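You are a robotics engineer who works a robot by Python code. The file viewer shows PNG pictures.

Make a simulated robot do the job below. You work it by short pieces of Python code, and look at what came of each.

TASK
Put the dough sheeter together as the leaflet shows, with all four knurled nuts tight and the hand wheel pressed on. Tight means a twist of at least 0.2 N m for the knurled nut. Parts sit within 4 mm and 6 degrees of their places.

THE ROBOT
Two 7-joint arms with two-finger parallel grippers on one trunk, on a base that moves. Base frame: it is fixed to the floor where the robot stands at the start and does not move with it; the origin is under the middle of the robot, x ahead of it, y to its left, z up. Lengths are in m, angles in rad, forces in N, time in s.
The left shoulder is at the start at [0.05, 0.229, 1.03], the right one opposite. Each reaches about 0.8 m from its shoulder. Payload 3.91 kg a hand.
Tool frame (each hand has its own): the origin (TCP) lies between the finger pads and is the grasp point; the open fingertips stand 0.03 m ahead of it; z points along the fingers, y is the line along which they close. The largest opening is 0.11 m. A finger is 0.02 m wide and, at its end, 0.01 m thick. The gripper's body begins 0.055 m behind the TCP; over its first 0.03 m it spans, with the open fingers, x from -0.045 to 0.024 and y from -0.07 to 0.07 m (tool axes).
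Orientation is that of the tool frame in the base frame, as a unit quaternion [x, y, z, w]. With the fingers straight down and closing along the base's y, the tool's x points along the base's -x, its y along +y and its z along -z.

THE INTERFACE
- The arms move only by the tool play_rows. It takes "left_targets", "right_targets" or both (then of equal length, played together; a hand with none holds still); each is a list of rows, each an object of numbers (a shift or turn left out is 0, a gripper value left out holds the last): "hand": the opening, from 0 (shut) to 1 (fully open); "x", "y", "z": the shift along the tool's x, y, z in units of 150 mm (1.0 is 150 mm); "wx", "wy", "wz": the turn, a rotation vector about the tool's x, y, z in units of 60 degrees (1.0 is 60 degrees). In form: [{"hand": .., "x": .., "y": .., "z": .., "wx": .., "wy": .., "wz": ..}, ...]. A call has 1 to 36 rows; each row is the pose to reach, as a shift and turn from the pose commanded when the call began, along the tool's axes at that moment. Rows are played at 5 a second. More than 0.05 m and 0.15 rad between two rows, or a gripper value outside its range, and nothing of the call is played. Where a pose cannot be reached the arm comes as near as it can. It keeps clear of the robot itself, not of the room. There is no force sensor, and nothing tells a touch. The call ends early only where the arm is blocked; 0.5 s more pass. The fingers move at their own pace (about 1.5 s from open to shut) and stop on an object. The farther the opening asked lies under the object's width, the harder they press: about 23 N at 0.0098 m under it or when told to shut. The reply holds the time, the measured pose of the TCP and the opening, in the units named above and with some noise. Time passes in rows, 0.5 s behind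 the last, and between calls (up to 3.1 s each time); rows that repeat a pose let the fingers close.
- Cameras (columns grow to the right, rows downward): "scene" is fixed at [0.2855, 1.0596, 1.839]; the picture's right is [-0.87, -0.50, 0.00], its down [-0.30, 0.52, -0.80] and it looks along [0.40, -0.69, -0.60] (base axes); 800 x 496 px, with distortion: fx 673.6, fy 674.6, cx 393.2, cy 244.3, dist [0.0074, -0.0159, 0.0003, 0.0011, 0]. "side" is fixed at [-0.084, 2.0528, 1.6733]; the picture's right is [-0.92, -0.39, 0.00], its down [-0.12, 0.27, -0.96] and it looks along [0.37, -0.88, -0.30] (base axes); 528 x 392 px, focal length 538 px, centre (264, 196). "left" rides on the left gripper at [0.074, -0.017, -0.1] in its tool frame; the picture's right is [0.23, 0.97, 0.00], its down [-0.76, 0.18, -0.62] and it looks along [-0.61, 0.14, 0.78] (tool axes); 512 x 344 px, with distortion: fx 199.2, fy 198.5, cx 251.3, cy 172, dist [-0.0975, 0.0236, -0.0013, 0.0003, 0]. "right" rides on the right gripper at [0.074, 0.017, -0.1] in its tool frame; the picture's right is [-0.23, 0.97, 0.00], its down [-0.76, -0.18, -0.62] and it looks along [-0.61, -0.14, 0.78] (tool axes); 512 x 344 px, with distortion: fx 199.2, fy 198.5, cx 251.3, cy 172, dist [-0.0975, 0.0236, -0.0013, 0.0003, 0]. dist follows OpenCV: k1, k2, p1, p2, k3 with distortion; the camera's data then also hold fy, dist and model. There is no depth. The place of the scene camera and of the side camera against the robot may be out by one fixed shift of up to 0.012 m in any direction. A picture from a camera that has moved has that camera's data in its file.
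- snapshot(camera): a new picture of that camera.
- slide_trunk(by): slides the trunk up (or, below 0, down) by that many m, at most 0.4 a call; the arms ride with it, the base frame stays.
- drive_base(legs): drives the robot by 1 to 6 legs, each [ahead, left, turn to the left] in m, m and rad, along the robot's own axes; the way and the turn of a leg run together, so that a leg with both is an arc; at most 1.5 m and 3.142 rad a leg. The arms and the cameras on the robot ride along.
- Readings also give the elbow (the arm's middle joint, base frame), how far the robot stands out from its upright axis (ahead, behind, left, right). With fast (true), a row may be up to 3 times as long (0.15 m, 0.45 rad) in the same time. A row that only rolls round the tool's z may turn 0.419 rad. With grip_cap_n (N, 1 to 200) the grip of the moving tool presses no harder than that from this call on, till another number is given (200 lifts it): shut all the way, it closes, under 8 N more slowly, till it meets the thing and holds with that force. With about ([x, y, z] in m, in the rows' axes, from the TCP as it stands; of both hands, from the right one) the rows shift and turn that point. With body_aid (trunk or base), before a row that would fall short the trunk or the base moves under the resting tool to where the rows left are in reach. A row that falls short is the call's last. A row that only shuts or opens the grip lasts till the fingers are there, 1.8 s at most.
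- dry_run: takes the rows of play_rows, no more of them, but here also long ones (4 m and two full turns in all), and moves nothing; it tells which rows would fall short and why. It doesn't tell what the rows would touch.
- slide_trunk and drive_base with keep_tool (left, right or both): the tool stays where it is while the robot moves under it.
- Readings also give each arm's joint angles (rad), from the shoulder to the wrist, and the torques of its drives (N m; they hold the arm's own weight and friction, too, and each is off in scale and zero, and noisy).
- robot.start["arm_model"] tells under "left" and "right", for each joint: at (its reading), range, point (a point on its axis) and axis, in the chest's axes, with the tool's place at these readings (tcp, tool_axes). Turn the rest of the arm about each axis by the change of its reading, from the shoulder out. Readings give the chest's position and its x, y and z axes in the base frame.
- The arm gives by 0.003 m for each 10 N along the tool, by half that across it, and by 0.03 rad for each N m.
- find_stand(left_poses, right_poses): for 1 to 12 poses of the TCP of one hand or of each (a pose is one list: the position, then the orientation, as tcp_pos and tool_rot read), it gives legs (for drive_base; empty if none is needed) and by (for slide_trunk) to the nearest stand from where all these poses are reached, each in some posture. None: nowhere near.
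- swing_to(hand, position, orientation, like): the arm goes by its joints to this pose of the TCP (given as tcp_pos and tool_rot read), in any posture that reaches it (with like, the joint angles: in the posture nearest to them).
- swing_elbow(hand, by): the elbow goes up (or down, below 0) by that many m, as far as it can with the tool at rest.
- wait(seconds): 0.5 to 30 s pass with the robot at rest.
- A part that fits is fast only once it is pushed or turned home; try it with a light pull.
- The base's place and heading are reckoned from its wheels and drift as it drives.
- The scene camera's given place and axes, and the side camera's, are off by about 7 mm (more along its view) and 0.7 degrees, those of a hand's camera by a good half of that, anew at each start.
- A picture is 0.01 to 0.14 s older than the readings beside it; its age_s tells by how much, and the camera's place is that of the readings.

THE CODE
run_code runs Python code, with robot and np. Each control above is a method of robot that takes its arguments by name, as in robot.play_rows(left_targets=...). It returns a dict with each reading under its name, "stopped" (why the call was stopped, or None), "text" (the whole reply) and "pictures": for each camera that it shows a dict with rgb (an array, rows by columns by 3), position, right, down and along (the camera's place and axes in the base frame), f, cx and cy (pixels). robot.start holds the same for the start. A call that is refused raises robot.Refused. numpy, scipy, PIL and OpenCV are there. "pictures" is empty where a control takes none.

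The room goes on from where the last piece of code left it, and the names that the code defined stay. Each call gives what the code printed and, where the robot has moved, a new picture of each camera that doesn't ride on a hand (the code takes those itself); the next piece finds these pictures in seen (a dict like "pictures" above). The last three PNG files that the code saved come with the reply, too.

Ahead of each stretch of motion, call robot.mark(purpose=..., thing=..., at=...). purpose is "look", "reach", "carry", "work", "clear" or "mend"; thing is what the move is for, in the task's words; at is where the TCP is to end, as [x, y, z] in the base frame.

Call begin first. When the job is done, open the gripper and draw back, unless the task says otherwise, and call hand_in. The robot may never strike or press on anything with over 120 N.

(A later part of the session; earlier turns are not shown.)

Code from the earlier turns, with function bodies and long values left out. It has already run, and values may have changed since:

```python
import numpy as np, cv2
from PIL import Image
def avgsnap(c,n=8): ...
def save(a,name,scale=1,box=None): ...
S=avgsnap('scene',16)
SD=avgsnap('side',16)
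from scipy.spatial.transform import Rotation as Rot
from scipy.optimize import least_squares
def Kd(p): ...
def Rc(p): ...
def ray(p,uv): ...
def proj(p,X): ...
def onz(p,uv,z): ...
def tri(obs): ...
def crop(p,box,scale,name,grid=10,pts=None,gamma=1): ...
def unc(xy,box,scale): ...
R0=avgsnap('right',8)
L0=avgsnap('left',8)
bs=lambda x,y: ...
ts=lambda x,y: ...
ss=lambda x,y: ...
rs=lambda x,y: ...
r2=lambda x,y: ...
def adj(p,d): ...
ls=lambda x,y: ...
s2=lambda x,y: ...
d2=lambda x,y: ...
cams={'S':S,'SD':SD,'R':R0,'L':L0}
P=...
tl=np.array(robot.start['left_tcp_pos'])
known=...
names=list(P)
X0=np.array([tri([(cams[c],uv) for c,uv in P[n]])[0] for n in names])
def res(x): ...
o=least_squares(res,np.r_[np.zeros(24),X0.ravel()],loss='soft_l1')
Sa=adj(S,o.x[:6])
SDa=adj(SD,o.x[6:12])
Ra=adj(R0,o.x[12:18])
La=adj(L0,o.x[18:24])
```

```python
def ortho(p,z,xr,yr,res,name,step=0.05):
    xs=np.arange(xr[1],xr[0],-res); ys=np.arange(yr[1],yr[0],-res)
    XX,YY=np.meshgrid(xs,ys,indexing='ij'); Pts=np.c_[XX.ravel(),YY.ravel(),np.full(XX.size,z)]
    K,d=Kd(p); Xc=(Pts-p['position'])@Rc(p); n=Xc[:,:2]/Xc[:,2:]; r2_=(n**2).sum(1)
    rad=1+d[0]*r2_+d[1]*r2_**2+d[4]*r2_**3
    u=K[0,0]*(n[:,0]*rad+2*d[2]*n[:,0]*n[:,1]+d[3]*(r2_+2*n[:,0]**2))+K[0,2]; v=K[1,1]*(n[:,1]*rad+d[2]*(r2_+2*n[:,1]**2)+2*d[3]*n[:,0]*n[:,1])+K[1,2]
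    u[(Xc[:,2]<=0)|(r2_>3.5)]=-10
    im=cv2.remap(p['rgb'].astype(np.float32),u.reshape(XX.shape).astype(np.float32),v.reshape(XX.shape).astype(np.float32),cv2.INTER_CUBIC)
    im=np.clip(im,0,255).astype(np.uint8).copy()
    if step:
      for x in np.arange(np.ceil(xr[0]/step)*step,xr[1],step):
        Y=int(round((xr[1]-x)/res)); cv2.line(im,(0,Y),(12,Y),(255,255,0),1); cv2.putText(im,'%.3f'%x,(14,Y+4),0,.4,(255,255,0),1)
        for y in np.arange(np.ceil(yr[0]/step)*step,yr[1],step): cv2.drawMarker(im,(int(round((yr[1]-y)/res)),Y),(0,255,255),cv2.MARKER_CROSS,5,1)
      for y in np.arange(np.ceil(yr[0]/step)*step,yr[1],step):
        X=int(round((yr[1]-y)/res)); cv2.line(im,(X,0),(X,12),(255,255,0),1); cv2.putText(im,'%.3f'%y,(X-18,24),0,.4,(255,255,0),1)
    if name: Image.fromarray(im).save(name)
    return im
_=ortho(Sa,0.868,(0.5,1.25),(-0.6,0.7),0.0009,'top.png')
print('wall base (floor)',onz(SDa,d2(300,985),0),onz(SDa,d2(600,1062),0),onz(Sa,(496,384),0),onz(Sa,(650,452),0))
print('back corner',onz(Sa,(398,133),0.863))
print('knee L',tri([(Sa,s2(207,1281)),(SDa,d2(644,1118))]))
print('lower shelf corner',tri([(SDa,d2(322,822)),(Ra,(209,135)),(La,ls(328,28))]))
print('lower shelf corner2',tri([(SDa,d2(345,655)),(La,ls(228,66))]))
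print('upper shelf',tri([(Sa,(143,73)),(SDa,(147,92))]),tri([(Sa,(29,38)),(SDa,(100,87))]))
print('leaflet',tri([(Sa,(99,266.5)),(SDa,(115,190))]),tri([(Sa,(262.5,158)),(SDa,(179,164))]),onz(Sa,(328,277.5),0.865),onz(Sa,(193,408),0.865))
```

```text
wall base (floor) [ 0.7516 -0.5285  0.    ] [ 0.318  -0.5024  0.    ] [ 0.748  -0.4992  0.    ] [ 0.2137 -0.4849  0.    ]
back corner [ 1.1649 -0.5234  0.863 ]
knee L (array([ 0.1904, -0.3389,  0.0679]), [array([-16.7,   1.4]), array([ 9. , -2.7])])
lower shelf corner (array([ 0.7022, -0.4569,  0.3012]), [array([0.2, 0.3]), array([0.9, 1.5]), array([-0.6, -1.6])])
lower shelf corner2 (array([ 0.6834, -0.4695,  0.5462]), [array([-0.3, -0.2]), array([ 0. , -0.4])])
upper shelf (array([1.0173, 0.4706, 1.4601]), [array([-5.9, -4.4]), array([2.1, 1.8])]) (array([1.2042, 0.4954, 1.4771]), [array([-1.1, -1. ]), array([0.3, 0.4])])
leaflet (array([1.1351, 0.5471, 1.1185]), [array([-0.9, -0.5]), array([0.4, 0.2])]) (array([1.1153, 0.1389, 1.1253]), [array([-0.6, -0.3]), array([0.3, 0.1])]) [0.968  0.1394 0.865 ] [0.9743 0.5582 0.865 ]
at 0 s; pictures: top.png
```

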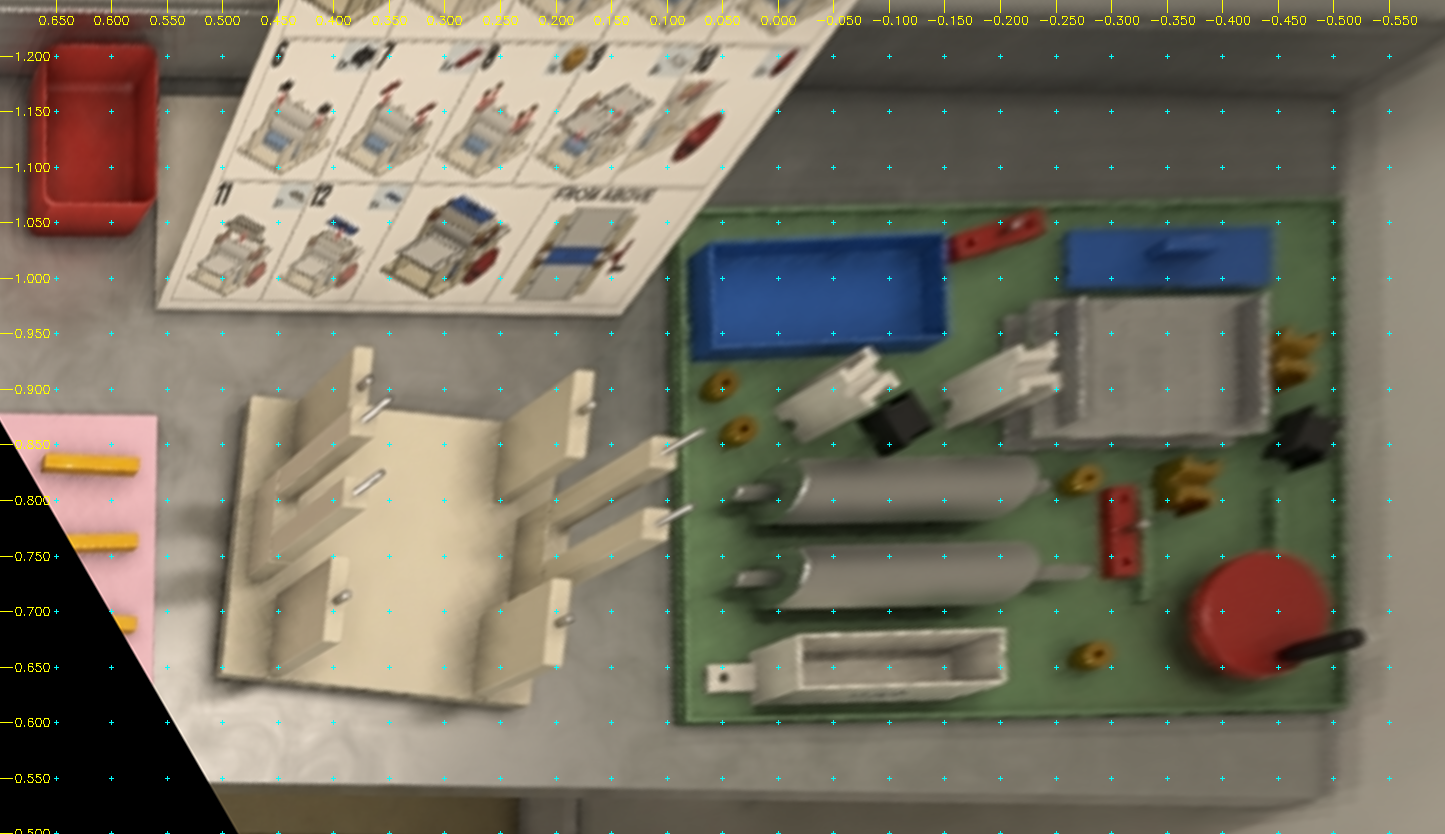

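```python
AM=robot.start['arm_model']
def fk(side,q):
    m=AM[side]; R=np.eye(3); t=np.zeros(3); pts=[]; axs=[]
    for i in range(7):
        p=R@np.array(m['point'][i])+t; a=R@np.array(m['axis'][i]); a/=np.linalg.norm(a); pts.append(p); axs.append(a)
        Q=Rot.from_rotvec(a*(q[i]-m['at'][i])).as_matrix(); R=Q@R; t=Q@(t-p)+p
    T=np.array(m['tool_axes']).T
    return R@np.array(m['tcp'])+t, R@T, np.array(pts), np.array(axs)
for s in ['left','right']:
    p,R,pts,axs=fk(s,np.zeros(7)); print(s,p,'\n',R,'\n',pts,'\n',axs)
def ony(p,uv,y):
    v=ray(p,uv);o=p['position'];return o+v*(y-o[1])/v[1]
print('hip joint',ony(SDa,d2(995,920),0.2),'knee',ony(SDa,d2(644,1118),0.17),'knee front',ony(SDa,d2(592,1100),0.15))
print('rknee',tri([(Sa,s2(207,1281)),(SDa,d2(687,965))]))
print('pelvis front',ony(SDa,d2(893,770),0.05),'back',ony(SDa,d2(1098,760),0.0),'shoulder ring front',ony(SDa,d2(714,540),0.2),'bottom',ony(SDa,d2(820,642),0.2))
print('head front',ony(SDa,d2(748,165),0.1),ony(SDa,d2(805,322),0.1))
print('knee seen by hands',tri([(La,(256,8)),(Ra,(240,10))]))
print(robot.start['text'])
```

```text
left [ 0.05    0.229  -0.7999] 
 [[-1.     -0.0001  0.0002]
 [-0.0001  1.      0.0001]
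 [-0.0002  0.0001 -1.    ]] 
 [[ 0.05    0.1646  0.    ]
 [ 0.05    0.229   0.    ]
 [ 0.05    0.229  -0.093 ]
 [ 0.0701  0.229  -0.31  ]
 [ 0.05    0.229  -0.406 ]
 [ 0.05    0.2289 -0.6099]
 [ 0.05    0.229  -0.6649]] 
 [[ 0.     -1.      0.    ]
 [ 1.      0.      0.0001]
 [-0.0001 -0.      1.    ]
 [-0.0001 -1.     -0.    ]
 [-0.0002 -0.0001  1.    ]
 [ 0.     -1.     -0.    ]
 [-0.0002 -0.0001  1.    ]]
right [ 0.0499 -0.2291 -0.7999] 
 [[-1. -0.  0.]
 [-0.  1. -0.]
 [-0. -0. -1.]] 
 [[ 0.05   -0.1646  0.    ]
 [ 0.05   -0.229   0.    ]
 [ 0.05   -0.229  -0.0931]
 [ 0.07   -0.2291 -0.31  ]
 [ 0.0499 -0.229  -0.4059]
 [ 0.0499 -0.2291 -0.6099]
 [ 0.0499 -0.2291 -0.6649]] 
 [[ 0.     -1.      0.    ]
 [-1.      0.      0.    ]
 [-0.     -0.0001 -1.    ]
 [-0.0001 -1.      0.0001]
 [-0.     -0.0001 -1.    ]
 [-0.     -1.      0.0001]
 [ 0.     -0.     -1.    ]]
hip joint [-0.1269  0.2     0.6886] knee [0.1667 0.17   0.3861] knee front [0.2219 0.15   0.3795]
rknee (array([ 0.1712, -0.0939,  0.4092]), [array([1.3, 0. ]), array([-0.7,  0.1])])
pelvis front [-0.024   0.05    0.7477] back [-0.2027  0.      0.7692] shoulder ring front [0.1422 0.2    1.0096] bottom [0.044  0.2    0.9274]
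head front [0.1518 0.1    1.3291] [0.0908 0.1    1.1912]
knee seen by hands (array([0.5461, 0.0736, 7.1728]), [array([ 0., -0.]), array([0., 0.])])
t: 0.0
left_tcp_pos: [0.3148, 0.1605, 1.1959]
left_tool_rot: [-0.001, 1.0, -0.001, 0.0]
left_finger_gap: 0.1098
left_joint angles: [2.545, 0.641, -1.627, 1.623, -0.71, 2.011, -1.976]
left_joint torques: [8.21, -2.85, 4.77, -3.19, -0.09, 0.05, 0.06]
left_elbow: [0.1997, 0.3955, 1.2452]
right_tcp_pos: [0.3254, -0.1369, 1.1593]
right_tool_rot: [0.0, 1.0, 0.001, 0.0]
right_finger_gap: 0.11
right_joint angles: [2.3, 0.611, -1.398, 1.705, -0.833, 2.011, -1.819]
right_joint torques: [10.52, -1.63, 2.64, -4.73, 0.0, 0.07, 0.3]
right_elbow: [0.2482, -0.3903, 1.2088]
trunk travel left (down, up): [-0.25, 0.253]
robot x, y, heading: [0.0026, -0.0001, 0.001]
stands out: [0.37, 0.295, 0.461, 0.456]
chest position: [-0.0006, -0.001, 1.0301]
chest axes: [[1.0, 0.0, 0.0], [0.0, 1.0, 0.0], [0.0, 0.0, 1.0]]
at 0 s; pictures: none, as the robot has not moved
```

```python
def Rz(a): return Rot.from_rotvec([0,0,a]).as_matrix()
def Rx(a): return Rot.from_rotvec([a,0,0]).as_matrix()
def Ry(a): return Rot.from_rotvec([0,a,0]).as_matrix()
RD=np.diag([-1.,1,-1])
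def down(yaw): return Rz(yaw)@RD
RNG=np.array(AM['right']['range'])
def ik(side,p,R,q0,iters=60,null=0.3):
    q=np.array(q0,float); mid=RNG.mean(1); half=(RNG[:,1]-RNG[:,0])/2
    for it in range(iters):
        t,Rt,pts,axs=fk(side,q)
        e=np.r_[p-t,0.3*Rot.from_matrix(R@Rt.T).as_rotvec()]
        J=np.r_[np.cross(axs,t-pts).T,0.3*axs.T]
        Ji=J.T@np.linalg.inv(J@J.T+1e-4*np.eye(6))
        u=(q-mid)/half
        dq=Ji@e+(np.eye(7)-Ji@J)@(-null*u**5)*(it<iters-10)
        dq*=min(1,0.4/max(abs(dq).max(),1e-9)); q=np.clip(q+dq,RNG[:,0],RNG[:,1])
    t,Rt,pts,axs=fk(side,q)
    return q,np.linalg.norm(p-t)+0.3*np.linalg.norm(Rot.from_matrix(R@Rt.T).as_rotvec()),pts
T={'brass1':(0.81,-0.35,0.905,0),'brass2':(0.925,-0.437,0.905,0),'btray':(0.985,-0.03,0.905,0),'roll1':(0.73,-0.09,0.91,1.57),'roll1b':(0.73,-0.09,0.91,-1.57),'white1':(0.87,-0.01,0.94,0.7),
'black2':(0.85,-0.44,0.905,0.7),'br2':(1.04,-0.19,0.9,-1.57),'nut4':(0.657,-0.27,0.9,0),'table':(0.91,-0.31,0.9,-1.57),'lid':(1.015,-0.345,0.905,-1.57),'hop':(0.64,-0.065,0.92,1.57),'hopb':(0.64,-0.065,0.92,-1.57),
'postL':(0.765,0.46,0.98,-0.1),'postLup':(0.79,0.457,1.09,-0.1),'postR':(0.742,0.245,0.98,-0.1),'mid':(0.752,0.353,0.95,1.47),'midb':(0.752,0.353,0.95,-1.67),'near':(0.66,0.365,0.98,1.47),'nearb':(0.66,0.365,0.98,-1.67)}
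def evalstand(bx,by,h,zc):
    print('stand',bx,by,h,zc,'shoulder',np.array([bx,by,0])+Rz(h)@[0.05,-0.229,0])
    for n,(x,y,z,yaw) in T.items():
        p=Rz(-h)@(np.array([x,y,z])-[bx,by,zc]); R=Rz(-h)@down(yaw); best=None
        for q0 in [[1.2,0.8,-1.2,1.5,-0.8,1.2,-1.5],[0.5,1.2,-0.8,1.5,-1.4,1.2,0],[1.5,0.2,-1.5,1,-0.3,1.2,-1]]:
            q,e,pts=ik('right',p,R,q0); m=np.minimum(q-RNG[:,0],RNG[:,1]-q).min()
            if best is None or (e<2e-3,m)>(best[1]<2e-3,best[2]): best=(q,e,m,pts)
        q,e,m,pts=best
        print('%8s'%n,np.round(p,2),'err %.3f margin %.2f'%(e,m),np.round(q,2),'elbow',np.round(Rz(h)@pts[3]+[bx,by,zc],2))
evalstand(0.36,0.155,0.45,1.14)
```

```text
stand 0.36 0.155 0.45 1.14 shoulder [ 0.5046 -0.0295  0.    ]
  brass1 [ 0.19 -0.65 -0.23] err 0.034 margin 0.00 [ 1.27  2.05 -1.58  1.64 -1.45  1.29 -3.  ] elbow [ 0.52 -0.34  1.18]
  brass2 [ 0.25 -0.78 -0.23] err 0.167 margin 0.00 [ 0.96  1.55 -1.17  0.7  -1.42  1.43 -3.  ] elbow [ 0.66 -0.3   1.13]
   btray [ 0.48 -0.44 -0.23] err 0.000 margin 0.54 [ 1.47  1.16 -1.57  1.45 -1.6   1.47 -2.4 ] elbow [ 0.75 -0.22  1.13]
   roll1 [ 0.23 -0.38 -0.23] err 0.000 margin 0.04 [ 0.48  2.02 -0.9   2.48 -1.6   1.04  2.64] elbow [ 0.59 -0.31  1.25]
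  roll1b [ 0.23 -0.38 -0.23] err 0.000 margin 0.04 [ 0.48  2.02 -0.9   2.48 -1.6   1.04 -0.5 ] elbow [ 0.59 -0.31  1.25]
  white1 [ 0.39 -0.37 -0.2 ] err 0.000 margin 0.23 [ 1.47  1.37 -1.49  1.99 -1.6   1.56 -2.77] elbow [ 0.71 -0.26  1.13]
  black2 [ 0.18 -0.75 -0.23] err 0.000 margin 0.56 [-0.14  2.01 -1.06  1.12 -0.4   0.95  1.78] elbow [ 0.65 -0.28  1.25]
     br2 [ 0.46 -0.61 -0.24] err 0.000 margin 0.54 [ 1.42  1.2  -1.52  0.95 -1.56  1.47 -1.38] elbow [ 0.74 -0.23  1.12]
    nut4 [ 0.08 -0.51 -0.24] err 0.000 margin 0.05 [ 0.93  2.49 -1.65  2.29 -1.47  0.88 -2.95] elbow [ 0.42 -0.3   1.28]
   table [ 0.29 -0.66 -0.24] err 0.000 margin 0.74 [ 0.28  1.83 -0.79  1.38 -1.21  1.15 -1.52] elbow [ 0.63 -0.3   1.21]
     lid [ 0.37 -0.74 -0.23] err 0.000 margin 0.45 [ 1.39  1.24 -1.48  0.48 -1.53  1.48 -1.88] elbow [ 0.74 -0.24  1.12]
     hop [ 0.16 -0.32 -0.22] err 0.403 margin 0.00 [ 0.3   2.55 -0.97  2.51 -1.6   0.49 -3.  ] elbow [ 0.53 -0.22  1.38]
    hopb [ 0.16 -0.32 -0.22] err 0.217 margin 0.00 [ 0.87  2.19 -1.24  2.51 -1.71  1.12 -0.39] elbow [ 0.51 -0.32  1.25]
   postL [ 0.5   0.1  -0.16] err 0.000 margin 0.25 [ 1.72 -0.15 -1.71  0.99 -1.36  1.52 -1.47] elbow [0.75 0.16 1.18]
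 postLup [ 0.52  0.08 -0.05] err 0.000 margin 0.20 [ 1.92 -0.2  -1.71  0.76 -1.19  1.68 -1.63] elbow [0.72 0.17 1.24]
   postR [ 0.38 -0.09 -0.16] err 0.000 margin 0.52 [ 1.82  0.56 -1.75  2.   -1.4   1.45 -1.18] elbow [ 0.81 -0.05  1.2 ]
     mid [ 0.44  0.01 -0.19] err 0.000 margin 0.19 [ 1.68  0.23 -1.7   1.59 -1.47  1.47 -2.81] elbow [0.8  0.06 1.17]
    midb [ 0.44  0.01 -0.19] err 0.000 margin 0.60 [ 1.73  0.22 -1.76  1.59 -1.42  1.41  0.32] elbow [0.8  0.06 1.18]
    near [ 0.36  0.06 -0.16] err 0.000 margin 0.45 [ 1.77  0.1  -1.67  1.74 -1.38  1.46 -2.55] elbow [0.78 0.09 1.2 ]
   nearb [ 0.36  0.06 -0.16] err 0.000 margin 0.49 [ 1.84  0.09 -1.74  1.74 -1.33  1.39  0.58] elbow [0.78 0.09 1.22]
at 0 s; pictures: none, as the robot has not moved
```

```python
rr=[robot.snapshot(camera='right') for i in range(20)]
print(rr[0].keys()); print(rr[0]['text'])
A=np.array([r['pictures']['right']['position'] for r in rr]); print(A.mean(0),A.std(0))
A=np.array([r['pictures']['right']['along'] for r in rr]); print(A.mean(0),A.std(0))
A=np.array([r['pictures']['right']['rgb'].astype(float) for r in rr]); print(A.std(0).mean())
if 'right_tcp_pos' in rr[0]:
    for k in ['right_tcp_pos','right_tool_rot','right_finger_gap','right_joint angles','right_joint torques','robot x, y, heading','chest position']:
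        A=np.array([r[k] for r in rr]); print(k,A.mean(0),A.std(0))
print(robot.dry_run(right_targets=[{'z':0.5}])['text'])
```

```text
dict_keys(['stopped', 'text', 'taken', 'pictures'])
taken
[ 0.2508 -0.1217  1.2592] [0. 0. 0.]
[ 0.6065 -0.1405 -0.7826] [0. 0. 0.]
5.367006655745489
every row is in reach
at 0 s; pictures: scene, side
```

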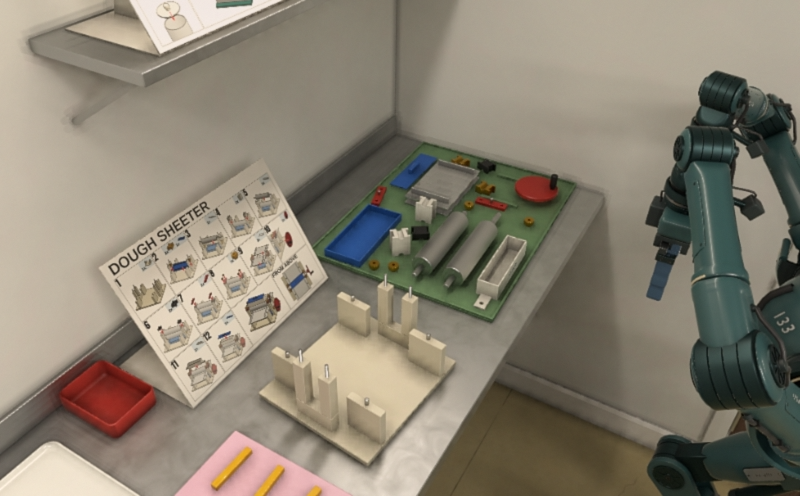

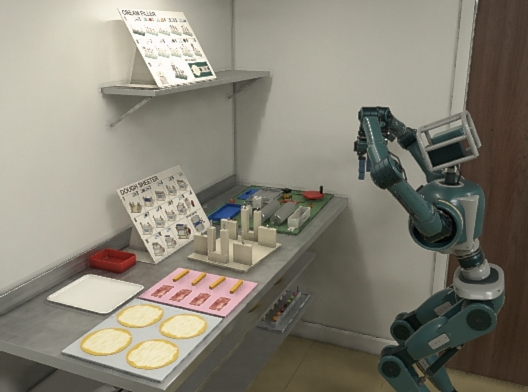

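```python
d=robot.dry_run(right_targets=[{'z':0.5}]); print({k:v for k,v in d.items() if k!='pictures'})
print(robot.find_stand(right_poses=[[0.925,-0.437,0.905,1,0,0,0],[0.765,0.46,0.98,1,0,0,0],[0.81,-0.35,0.905,1,0,0,0]])['text'])
ST=dict(robot.start); LOG=[]
def upd(r):
    global ST
    ST={k:v for k,v in r.items() if k!='pictures'}; LOG.append(ST)
    if r.get('stopped'): print('STOPPED:',r['stopped'])
    return r
def pose(side): return np.array(ST[side+'_tcp_pos']),Rot.from_quat(ST[side+'_tool_rot']).as_matrix()
def show(side='right'):
    p,R=pose(side); print('t',ST['t'],side,p,'x',R[:,0],'z',R[:,2],'gap',ST[side+'_finger_gap'],'\n  q',ST[side+'_joint angles'],'tau',ST[side+'_joint torques'],'elbow',ST[side+'_elbow'],'chest',ST['chest position'])
def mkpath(p0,R0,h0,wps,v=0.04,w=0.12,blend=0.04,acc=0.35):
    # wps: (p,R,hand[,speed factor]); corners are rounded; eased at both ends
    Ps=[np.array(p0,float)];Rs=[R0];Hs=[h0];F=[]
    for wp in wps:
        Ps.append(np.array(wp[0],float) if wp[0] is not None else Ps[-1]); Rs.append(wp[1] if wp[1] is not None else Rs[-1]); Hs.append(wp[2] if len(wp)>2 and wp[2] is not None else Hs[-1]); F.append(wp[3] if len(wp)>3 else 1.)
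    n=len(wps); rv=[Rot.from_matrix(Rs[i].T@Rs[i+1]).as_rotvec() for i in range(n)]
    L=[np.linalg.norm(Ps[i+1]-Ps[i]) for i in range(n)]
    D=[max(L[i]/v,np.linalg.norm(rv[i])/w,1e-3)/F[i] for i in range(n)]; C=np.r_[0,np.cumsum(D)]
    def lin(s):
        i=min(max(np.searchsorted(C,s,'right')-1,0),n-1); u=(s-C[i])/D[i]
        return Ps[i]+u*(Ps[i+1]-Ps[i]),Rs[i]@Rot.from_rotvec(u*rv[i]).as_matrix(),Hs[i]+u*(Hs[i+1]-Hs[i])
    def at(s):
        p,R,h=lin(s)
        for i in range(1,n):
            a=D[i-1]*min(.5,blend/max(L[i-1],1e-6)); b=D[i]*min(.5,blend/max(L[i],1e-6))
            if C[i]-a<s<C[i]+b:
                u=(s-C[i]+a)/(a+b); p=(1-u)**2*lin(C[i]-a)[0]+2*u*(1-u)*Ps[i]+u*u*lin(C[i]+b)[0]
        return p,R,h
    tot=C[-1]; ta=min(1/acc,np.sqrt(tot/acc)); vm=acc*ta; Tt=tot/vm+ta; N=max(1,int(np.ceil(Tt)))
    out=[]
    for k in range(1,N+1):
        t=Tt*k/N
        s=.5*acc*t*t if t<ta else (tot-.5*acc*(Tt-t)**2 if t>Tt-ta else .5*acc*ta*ta+vm*(t-ta))
        out.append(at(min(s,tot)))
    return out
def torows(p0,R0,path):
    rows=[]
    for p,R,h in path:
        d=R0.T@(p-p0)/0.15; w=Rot.from_matrix(R0.T@R).as_rotvec()/(np.pi/3)
        rows.append(dict(hand=float(np.clip(h,0,1)),x=float(d[0]),y=float(d[1]),z=float(d[2]),wx=float(w[0]),wy=float(w[1]),wz=float(w[2])))
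    return rows
HAND={'left':1.,'right':1.}
CMD={s:pose(s) for s in HAND}
def go(side,wps,dry=False,base=None,cap=None,extra=None,**kw):
    p0,R0=base if base is not None else CMD[side]
    path=mkpath(p0,R0,HAND[side],wps,**kw)
    if extra: path+= [(path[-1][0],path[-1][1],h) for h in extra]
    if dry:
        step=int(np.ceil(len(path)/36)); pp=path[::-1][::step][::-1]
        print(len(path),'rows:',robot.dry_run(**{side+'_targets':torows(p0,R0,pp)})['text']); return path
    for i in range(0,len(path),36):
        seg=path[i:i+36]; a={side+'_targets':torows(p0,R0,seg)}
        if cap: a['grip_cap_n']=cap
        r=upd(robot.play_rows(**a))
        if r.get('stopped'):
            print(r['text']); CMD[side]=pose(side); return r
        p0,R0,HAND[side]=seg[-1]; CMD[side]=(p0,R0)
    return r
def leg(x0,y0,h0,x1,y1,h1):
    th=h1-h0; d=(Rz(-h0)@[x1-x0,y1-y0,0])[:2]
    V=np.eye(2) if abs(th)<1e-6 else np.array([[np.sin(th),-(1-np.cos(th))],[1-np.cos(th),np.sin(th)]])/th
    return [float(a) for a in np.linalg.solve(V,d)]+[float(th)]
print(leg(0,0,0,0.36,0.155,0.45))
# left arm rest pose candidates (robot frame)
for p,R in [((0.20,0.36,0.80),down(0.9)),((0.25,0.36,0.92),Rz(0.2)@Ry(-0.8)@down(1.57)),((0.12,0.33,0.45),down(1.0))]:
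    q,e,pts=ik('left',np.array(p)-[0,0,1.03],R,robot.start['left_joint angles']); print(p,e,np.round(q,2),pts[3]+[0,0,1.03])
```

```text
{'stopped': None, 'text': 'every row is in reach', 'every row is in reach': ''}
legs: [[0.3, -0.075, 0.0], [0.0, 0.0, 1.571]]
by: 0.1
[0.3887793975176248, 0.07137550448675514, 0.45]
(0.2, 0.36, 0.8) 0.05663130165967639 [ 0.9   1.98 -1.25  2.51 -1.7   1.2  -1.56] [-0.0303  0.5204  1.1015]
(0.25, 0.36, 0.92) 0.27727159858958517 [ 1.74  2.57 -1.49  2.51 -1.87  1.07 -0.95] [-0.1957  0.4145  0.9889]
(0.12, 0.33, 0.45) 8.240779873318043e-16 [-0.25  1.08 -1.03  1.81 -2.8   0.76 -1.08] [0.0207 0.4944 0.8713]
at 0 s; pictures: scene, side
```

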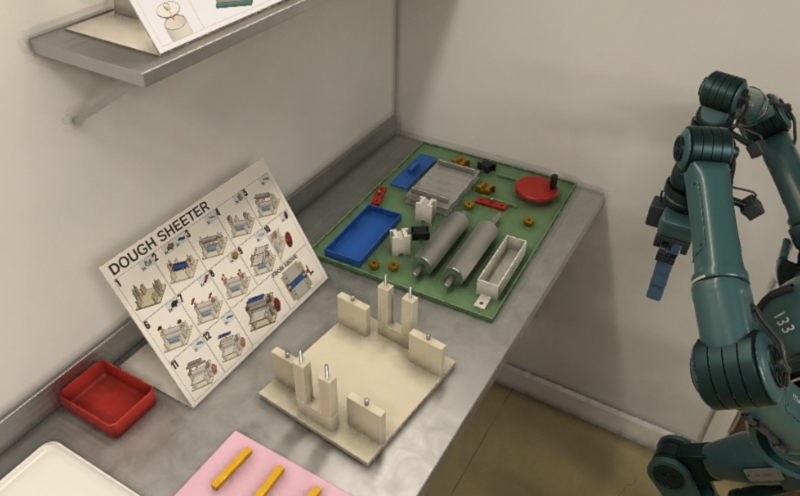

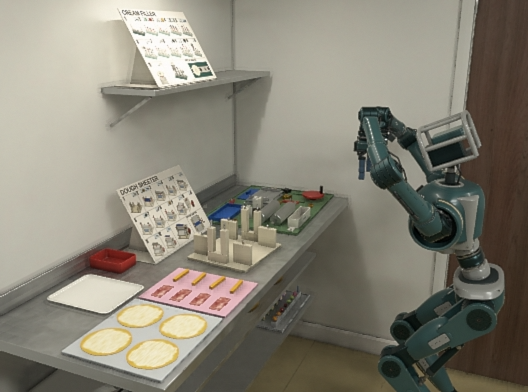

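```python
pl,Rl=pose('left')
wl=[((0.33,0.36,1.05),down(0.35),1.),((0.26,0.47,0.78),down(0.8),1.)]
path=go('left',wl,dry=True,blend=0.12)
q=np.array(ST['left_joint angles'])
for p,R,h in path[::3]+[path[-1]]:
    q,e,pts=ik('left',p-np.array(ST['chest position']),R,q,null=0.05); print(p,round(e,4),np.round(q,2),pts[3]+[0,0,1.03])
```

```text
17 rows: every row is in reach
[0.3152 0.1658 1.192 ] 0.0001 [ 2.54  0.66 -1.63  1.64 -0.72  2.01 -1.98] [0.196  0.4042 1.2409]
[0.3209 0.2399 1.1378] 0.0 [ 2.49  0.92 -1.68  1.83 -0.84  2.   -1.95] [0.1753 0.4644 1.1893]
[0.3233 0.327  1.064 ] 0.004 [ 2.4   1.24 -1.73  1.98 -1.05  2.01 -1.99] [0.1338 0.5155 1.1158]
[0.3095 0.3898 0.9731] 0.0 [ 2.07  1.54 -1.6   2.12 -1.3   1.96 -2.03] [0.0766 0.5382 1.0439]
[0.283  0.4338 0.8688] 0.0 [ 1.63  1.79 -1.52  2.2  -1.52  1.67 -2.08] [0.0021 0.5359 1.0281]
[0.2615 0.4676 0.786 ] 0.0 [ 1.31  1.88 -1.56  2.15 -1.64  1.33 -2.07] [-0.0227  0.5303  1.0498]
[0.26 0.47 0.78] 0.0 [ 1.15  1.88 -1.46  2.15 -1.62  1.26 -2.06] [-0.0191  0.53    1.0631]
at 0 s; pictures: scene, side
```

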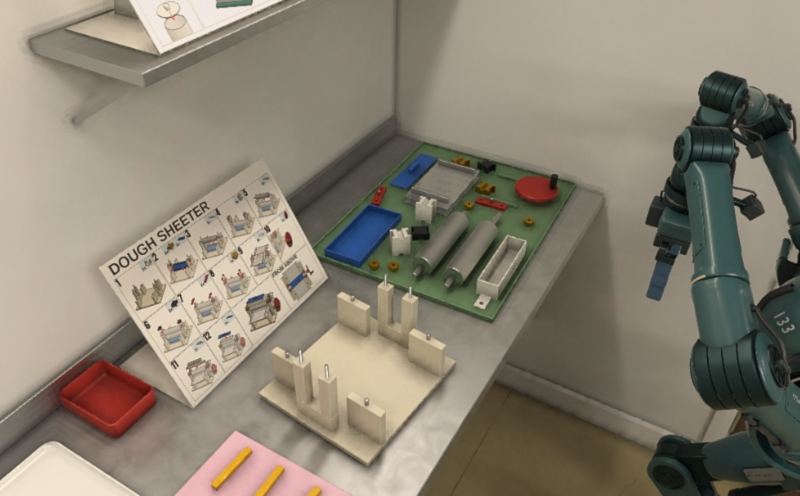

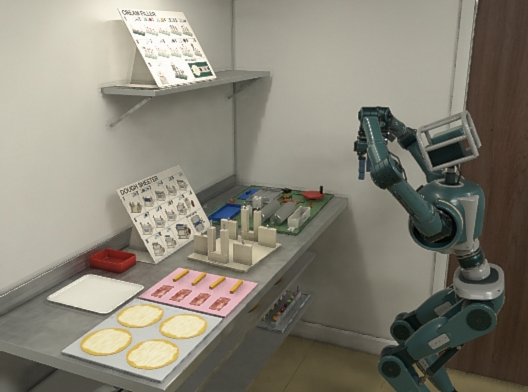

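```python
robot.mark(purpose='reach',thing='brass bearing block',at=[0.81,-0.35,0.905])
go('left',wl,blend=0.12); show('left')
V={}
V['S1']=avgsnap('scene',4)
r=upd(robot.slide_trunk(by=0.11)); print(r['text'])
r=upd(robot.drive_base(legs=[leg(0,0,0,0.36,0.155,0.45)])); print(r['text'])
CMD={s:pose(s) for s in HAND}
def look(name,n=8,cam='right'):
    p=avgsnap(cam,n); p['tcp']=pose(cam if cam in HAND else 'right'); p['st']=dict(ST); p['cam']=cam; V[name]=p; return p
p=look('w0'); save(p['rgb'],'r.png',2.5)
```

```text
t 3.9 left [0.2588 0.4697 0.7802] x [-0.6959 -0.7181 -0.0045] z [ 0.0029  0.0034 -1.    ] gap 0.1098 
  q [2.04, 1.963, -2.124, 2.157, -1.78, 1.571, -2.098] tau [1.83, -5.34, 6.29, 0.92, -0.1, 0.05, 0.05] elbow [-0.0391, 0.5226, 0.9728] chest [0.0002, -0.0, 1.0295]
t: 5.8
left_tcp_pos: [0.2593, 0.4698, 0.8895]
left_tool_rot: [-0.39, 0.921, 0.001, 0.001]
left_finger_gap: 0.1098
left_joint angles: [2.047, 1.963, -2.129, 2.155, -1.784, 1.573, -2.098]
left_joint torques: [2.55, -5.09, 6.84, 1.44, 0.06, 0.15, 0.04]
left_elbow: [-0.0377, 0.5202, 1.0838]
right_tcp_pos: [0.3248, -0.1363, 1.2694]
right_tool_rot: [0.001, 1.0, 0.001, 0.0]
right_finger_gap: 0.11
right_joint angles: [2.304, 0.613, -1.401, 1.705, -0.831, 2.009, -1.82]
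right_joint torques: [11.21, -1.97, 2.76, -5.31, 0.09, 0.14, 0.17]
right_elbow: [0.2454, -0.3897, 1.3151]
trunk travel left (down, up): [-0.36, 0.143]
robot x, y, heading: [0.0026, -0.0001, 0.001]
stands out: [0.37, 0.295, 0.583, 0.456]
chest position: [-0.0002, 0.0001, 1.1402]
chest axes: [[1.0, 0.0, -0.0001], [0.0, 1.0, -0.0001], [0.0001, 0.0001, 1.0]]
t: 8.4
left_tcp_pos: [0.3818, 0.6864, 0.8897]
left_tool_rot: [-0.582, 0.813, 0.001, 0.002]
left_finger_gap: 0.1098
left_joint angles: [2.047, 1.963, -2.128, 2.157, -1.782, 1.574, -2.098]
left_joint torques: [1.7, -5.81, 6.57, 1.25, -0.15, 0.06, 0.05]
left_elbow: [0.0893, 0.6046, 1.0843]
right_tcp_pos: [0.6994, 0.1667, 1.2694]
right_tool_rot: [-0.218, 0.976, 0.001, 0.0]
right_finger_gap: 0.11
right_joint angles: [2.304, 0.611, -1.401, 1.703, -0.831, 2.011, -1.82]
right_joint torques: [10.86, -1.14, 2.82, -4.61, -0.01, -0.04, 0.29]
right_elbow: [0.7343, -0.1009, 1.32]
trunk travel left (down, up): [-0.359, 0.144]
robot x, y, heading: [0.3456, 0.1488, 0.44]
stands out: [0.37, 0.295, 0.583, 0.456]
chest position: [0.346, 0.1525, 1.1393]
chest axes: [[0.9044, 0.4267, 0.0003], [-0.4267, 0.9044, 0.0001], [-0.0002, -0.0003, 1.0]]
at 8 s; pictures: scene, side, r.png
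```

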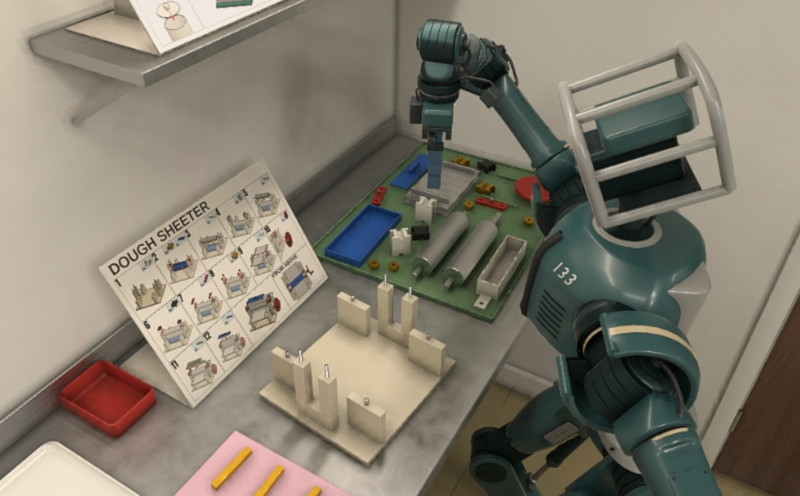

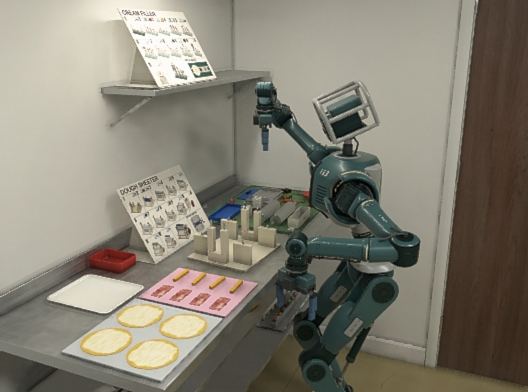

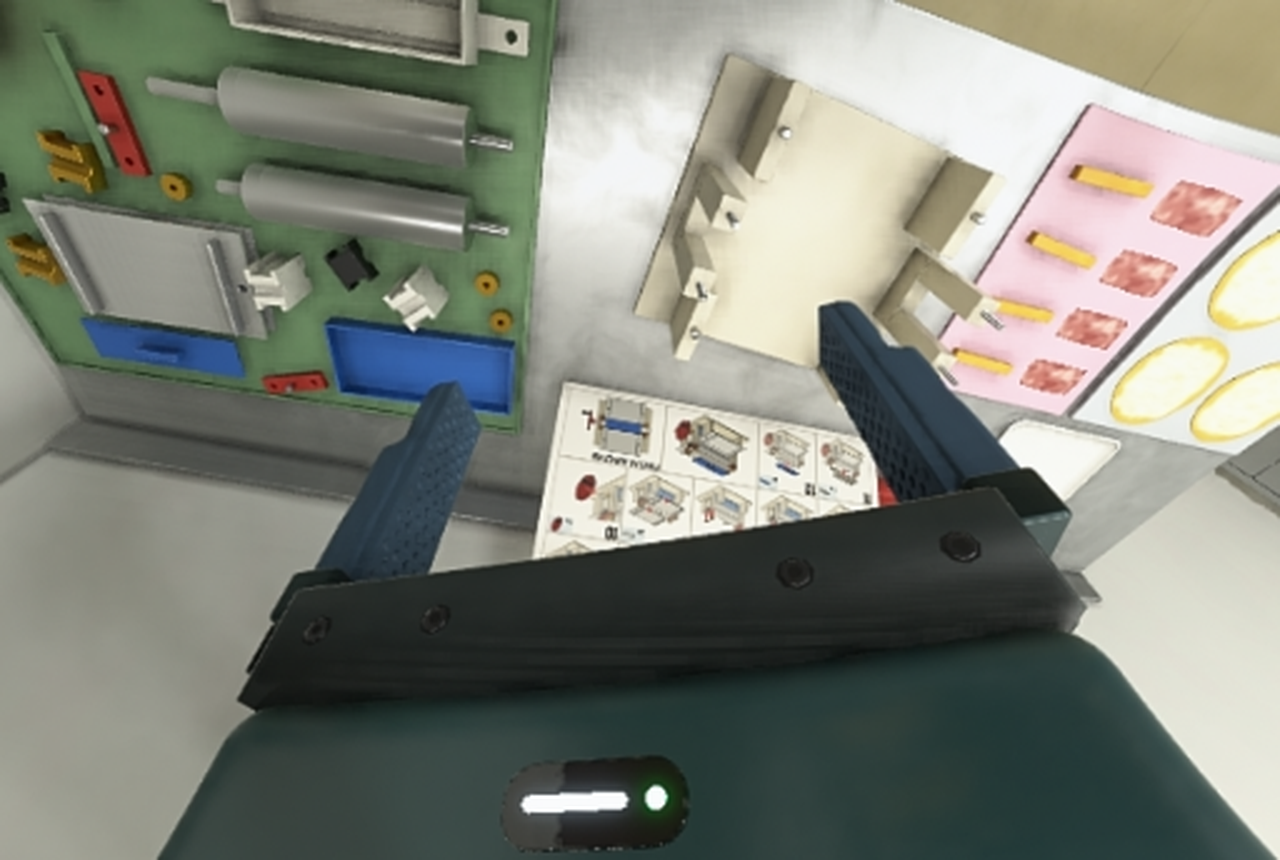

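```python
def chest():
    return np.array(ST['chest position']),np.array(ST['chest axes']).T
def simq(side,path,step=3,q=None,null=0.03):
    c,Rch=chest(); q=np.array(ST[side+'_joint angles']) if q is None else q
    for i,(p,R,h) in enumerate(path):
        q,e,pts=ik(side,Rch.T@(p-c),Rch.T@R,q,iters=20,null=null)
        if i%step==0 or i==len(path)-1: print(np.round(p,3),'e %.4f'%e,np.round(q,2),'elb',np.round(Rch@pts[3]+c,2))
    return q
W1=((0.77,0.14,1.09),down(0.2),1.); W2=((0.86,-0.07,1.04),down(-0.9),1.); W3=((0.83,-0.24,1.01),down(-2.0),1.); W4=((0.81,-0.34,0.98),down(-3.1),1.)
path=go('right',[W1,W2,W3,W4],dry=True); simq('right',path)
```

```text
36 rows: right hand would fall short: row 32 (row 32: joint 7 at its end (1 is at the shoulder); short by 0.007 m and 3.421 rad; another posture of the arm reaches the last pose; with body_aid the robot looks for a place from which the rows are in reach)
[0.702 0.166 1.263] e 0.0000 [ 2.32  0.63 -1.44  1.72 -0.83  1.98 -1.84] elb [ 0.73 -0.1   1.32]
[0.735 0.153 1.178] e 0.0000 [ 2.24  0.77 -1.6   1.91 -0.96  1.81 -1.81] elb [ 0.74 -0.14  1.29]
[0.773 0.128 1.093] e 0.0000 [ 2.12  0.91 -1.73  2.03 -1.15  1.67 -1.73] elb [ 0.75 -0.17  1.24]
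[0.804 0.06  1.071] e 0.0000 [ 2.11  1.14 -1.79  2.05 -1.24  1.71 -1.57] elb [ 0.72 -0.22  1.21]
[ 0.833 -0.007  1.055] e 0.0000 [ 2.08  1.32 -1.79  2.01 -1.34  1.77 -1.44] elb [ 0.69 -0.26  1.18]
[ 0.854 -0.069  1.041] e 0.0000 [ 2.02  1.47 -1.75  1.94 -1.43  1.8  -1.29] elb [ 0.66 -0.29  1.16]
[ 0.85  -0.128  1.03 ] e 0.0000 [ 1.95  1.62 -1.68  1.92 -1.49  1.84 -1.11] elb [ 0.63 -0.31  1.14]
[ 0.84  -0.182  1.02 ] e 0.0000 [ 1.85  1.75 -1.58  1.9  -1.53  1.84 -0.92] elb [ 0.59 -0.33  1.13]
[ 0.832 -0.228  1.012] e 0.0000 [ 1.72  1.85 -1.48  1.85 -1.55  1.8  -0.72] elb [ 0.56 -0.34  1.13]
[ 0.824 -0.268  1.001] e 0.0000 [ 1.58  1.92 -1.41  1.79 -1.54  1.74 -0.5 ] elb [ 0.54 -0.34  1.14]
[ 0.818 -0.302  0.991] e 0.0000 [ 1.46  1.98 -1.37  1.73 -1.51  1.66 -0.26] elb [ 0.52 -0.34  1.15]
[ 0.811 -0.333  0.982] e 0.0000 [ 1.35  2.01 -1.36  1.66 -1.48  1.58 -0.03] elb [ 0.51 -0.34  1.17]
[ 0.81 -0.34  0.98] e 0.0000 [ 1.29  2.03 -1.34  1.64 -1.45  1.54  0.03] elb [ 0.51 -0.34  1.18]
at 8 s; pictures: scene, side
```

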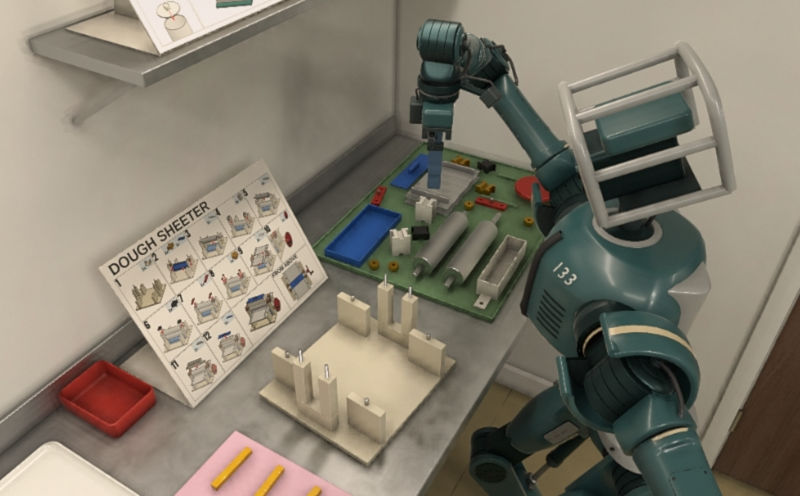

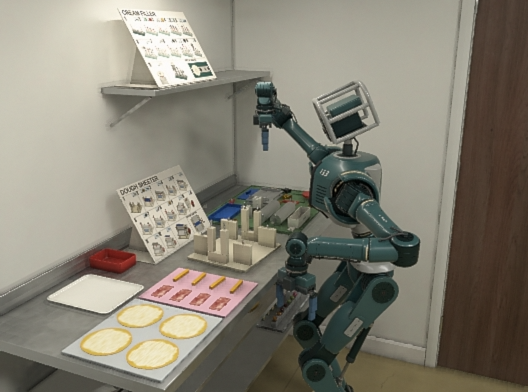

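```python
def torows(p0,R0,path):
    rows=[]; prev=np.zeros(3)
    for p,R,h in path:
        d=R0.T@(p-p0)/0.15; w=Rot.from_matrix(R0.T@R).as_rotvec(); a=np.linalg.norm(w)
        if a>1e-6:
            c=[w,w*(a-2*np.pi)/a,w*(a+2*np.pi)/a]; w=min(c,key=lambda u:np.linalg.norm(u-prev))
        prev=w; w=w/(np.pi/3)
        rows.append(dict(hand=float(np.clip(h,0,1)),x=float(d[0]),y=float(d[1]),z=float(d[2]),wx=float(w[0]),wy=float(w[1]),wz=float(w[2])))
    return rows
V['S2']=avgsnap('scene',8); V['S2']['st']=dict(ST); V['SD2']=avgsnap('side',8)
go('right',[W1]); show(); save(look('w1')['rgb'],'a.png',2.5); V['w1s']=avgsnap('scene',4)
go('right',[W2]); show(); save(look('w2')['rgb'],'b.png',2.5); V['w2s']=avgsnap('scene',4)
go('right',[W3]); show(); save(look('w3')['rgb'],'c.png',2.5); V['w3s']=avgsnap('scene',4)
```

```text
t 10.3 right [0.7698 0.1405 1.0897] x [-0.9796 -0.2009 -0.0002] z [-0.0002  0.002  -1.    ] gap 0.11 
  q [2.138, 0.867, -1.765, 2.018, -1.14, 1.635, -1.775] tau [10.9, -2.65, 3.56, -3.8, -0.04, -0.01, 0.2] elbow [0.7506, -0.1585, 1.2528] chest [0.3446, 0.151, 1.1408]
t 13.1 right [ 0.8612 -0.0709  1.0393] x [-0.6233  0.7819  0.0017] z [ 0.0017  0.0036 -1.    ] gap 0.11 
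  q [2.11, 1.456, -1.866, 1.92, -1.431, 1.775, -1.333] tau [7.34, -5.52, 3.87, -0.95, -0.07, 0.09, 0.3] elbow [0.665, -0.2915, 1.1673] chest [0.3474, 0.1512, 1.1417]
t 16.2 right [ 0.8303 -0.2407  1.0109] x [0.4146 0.91   0.0028] z [ 0.0006  0.0028 -1.    ] gap 0.11 
  q [1.976, 1.864, -1.66, 1.829, -1.604, 1.887, -0.738] tau [2.73, -6.25, 3.69, 0.57, -0.02, -0.06, 0.23] elbow [0.5613, -0.3364, 1.1083] chest [0.3463, 0.1518, 1.1371]
at 16 s; pictures: scene, side, a.png, b.png, c.png
```

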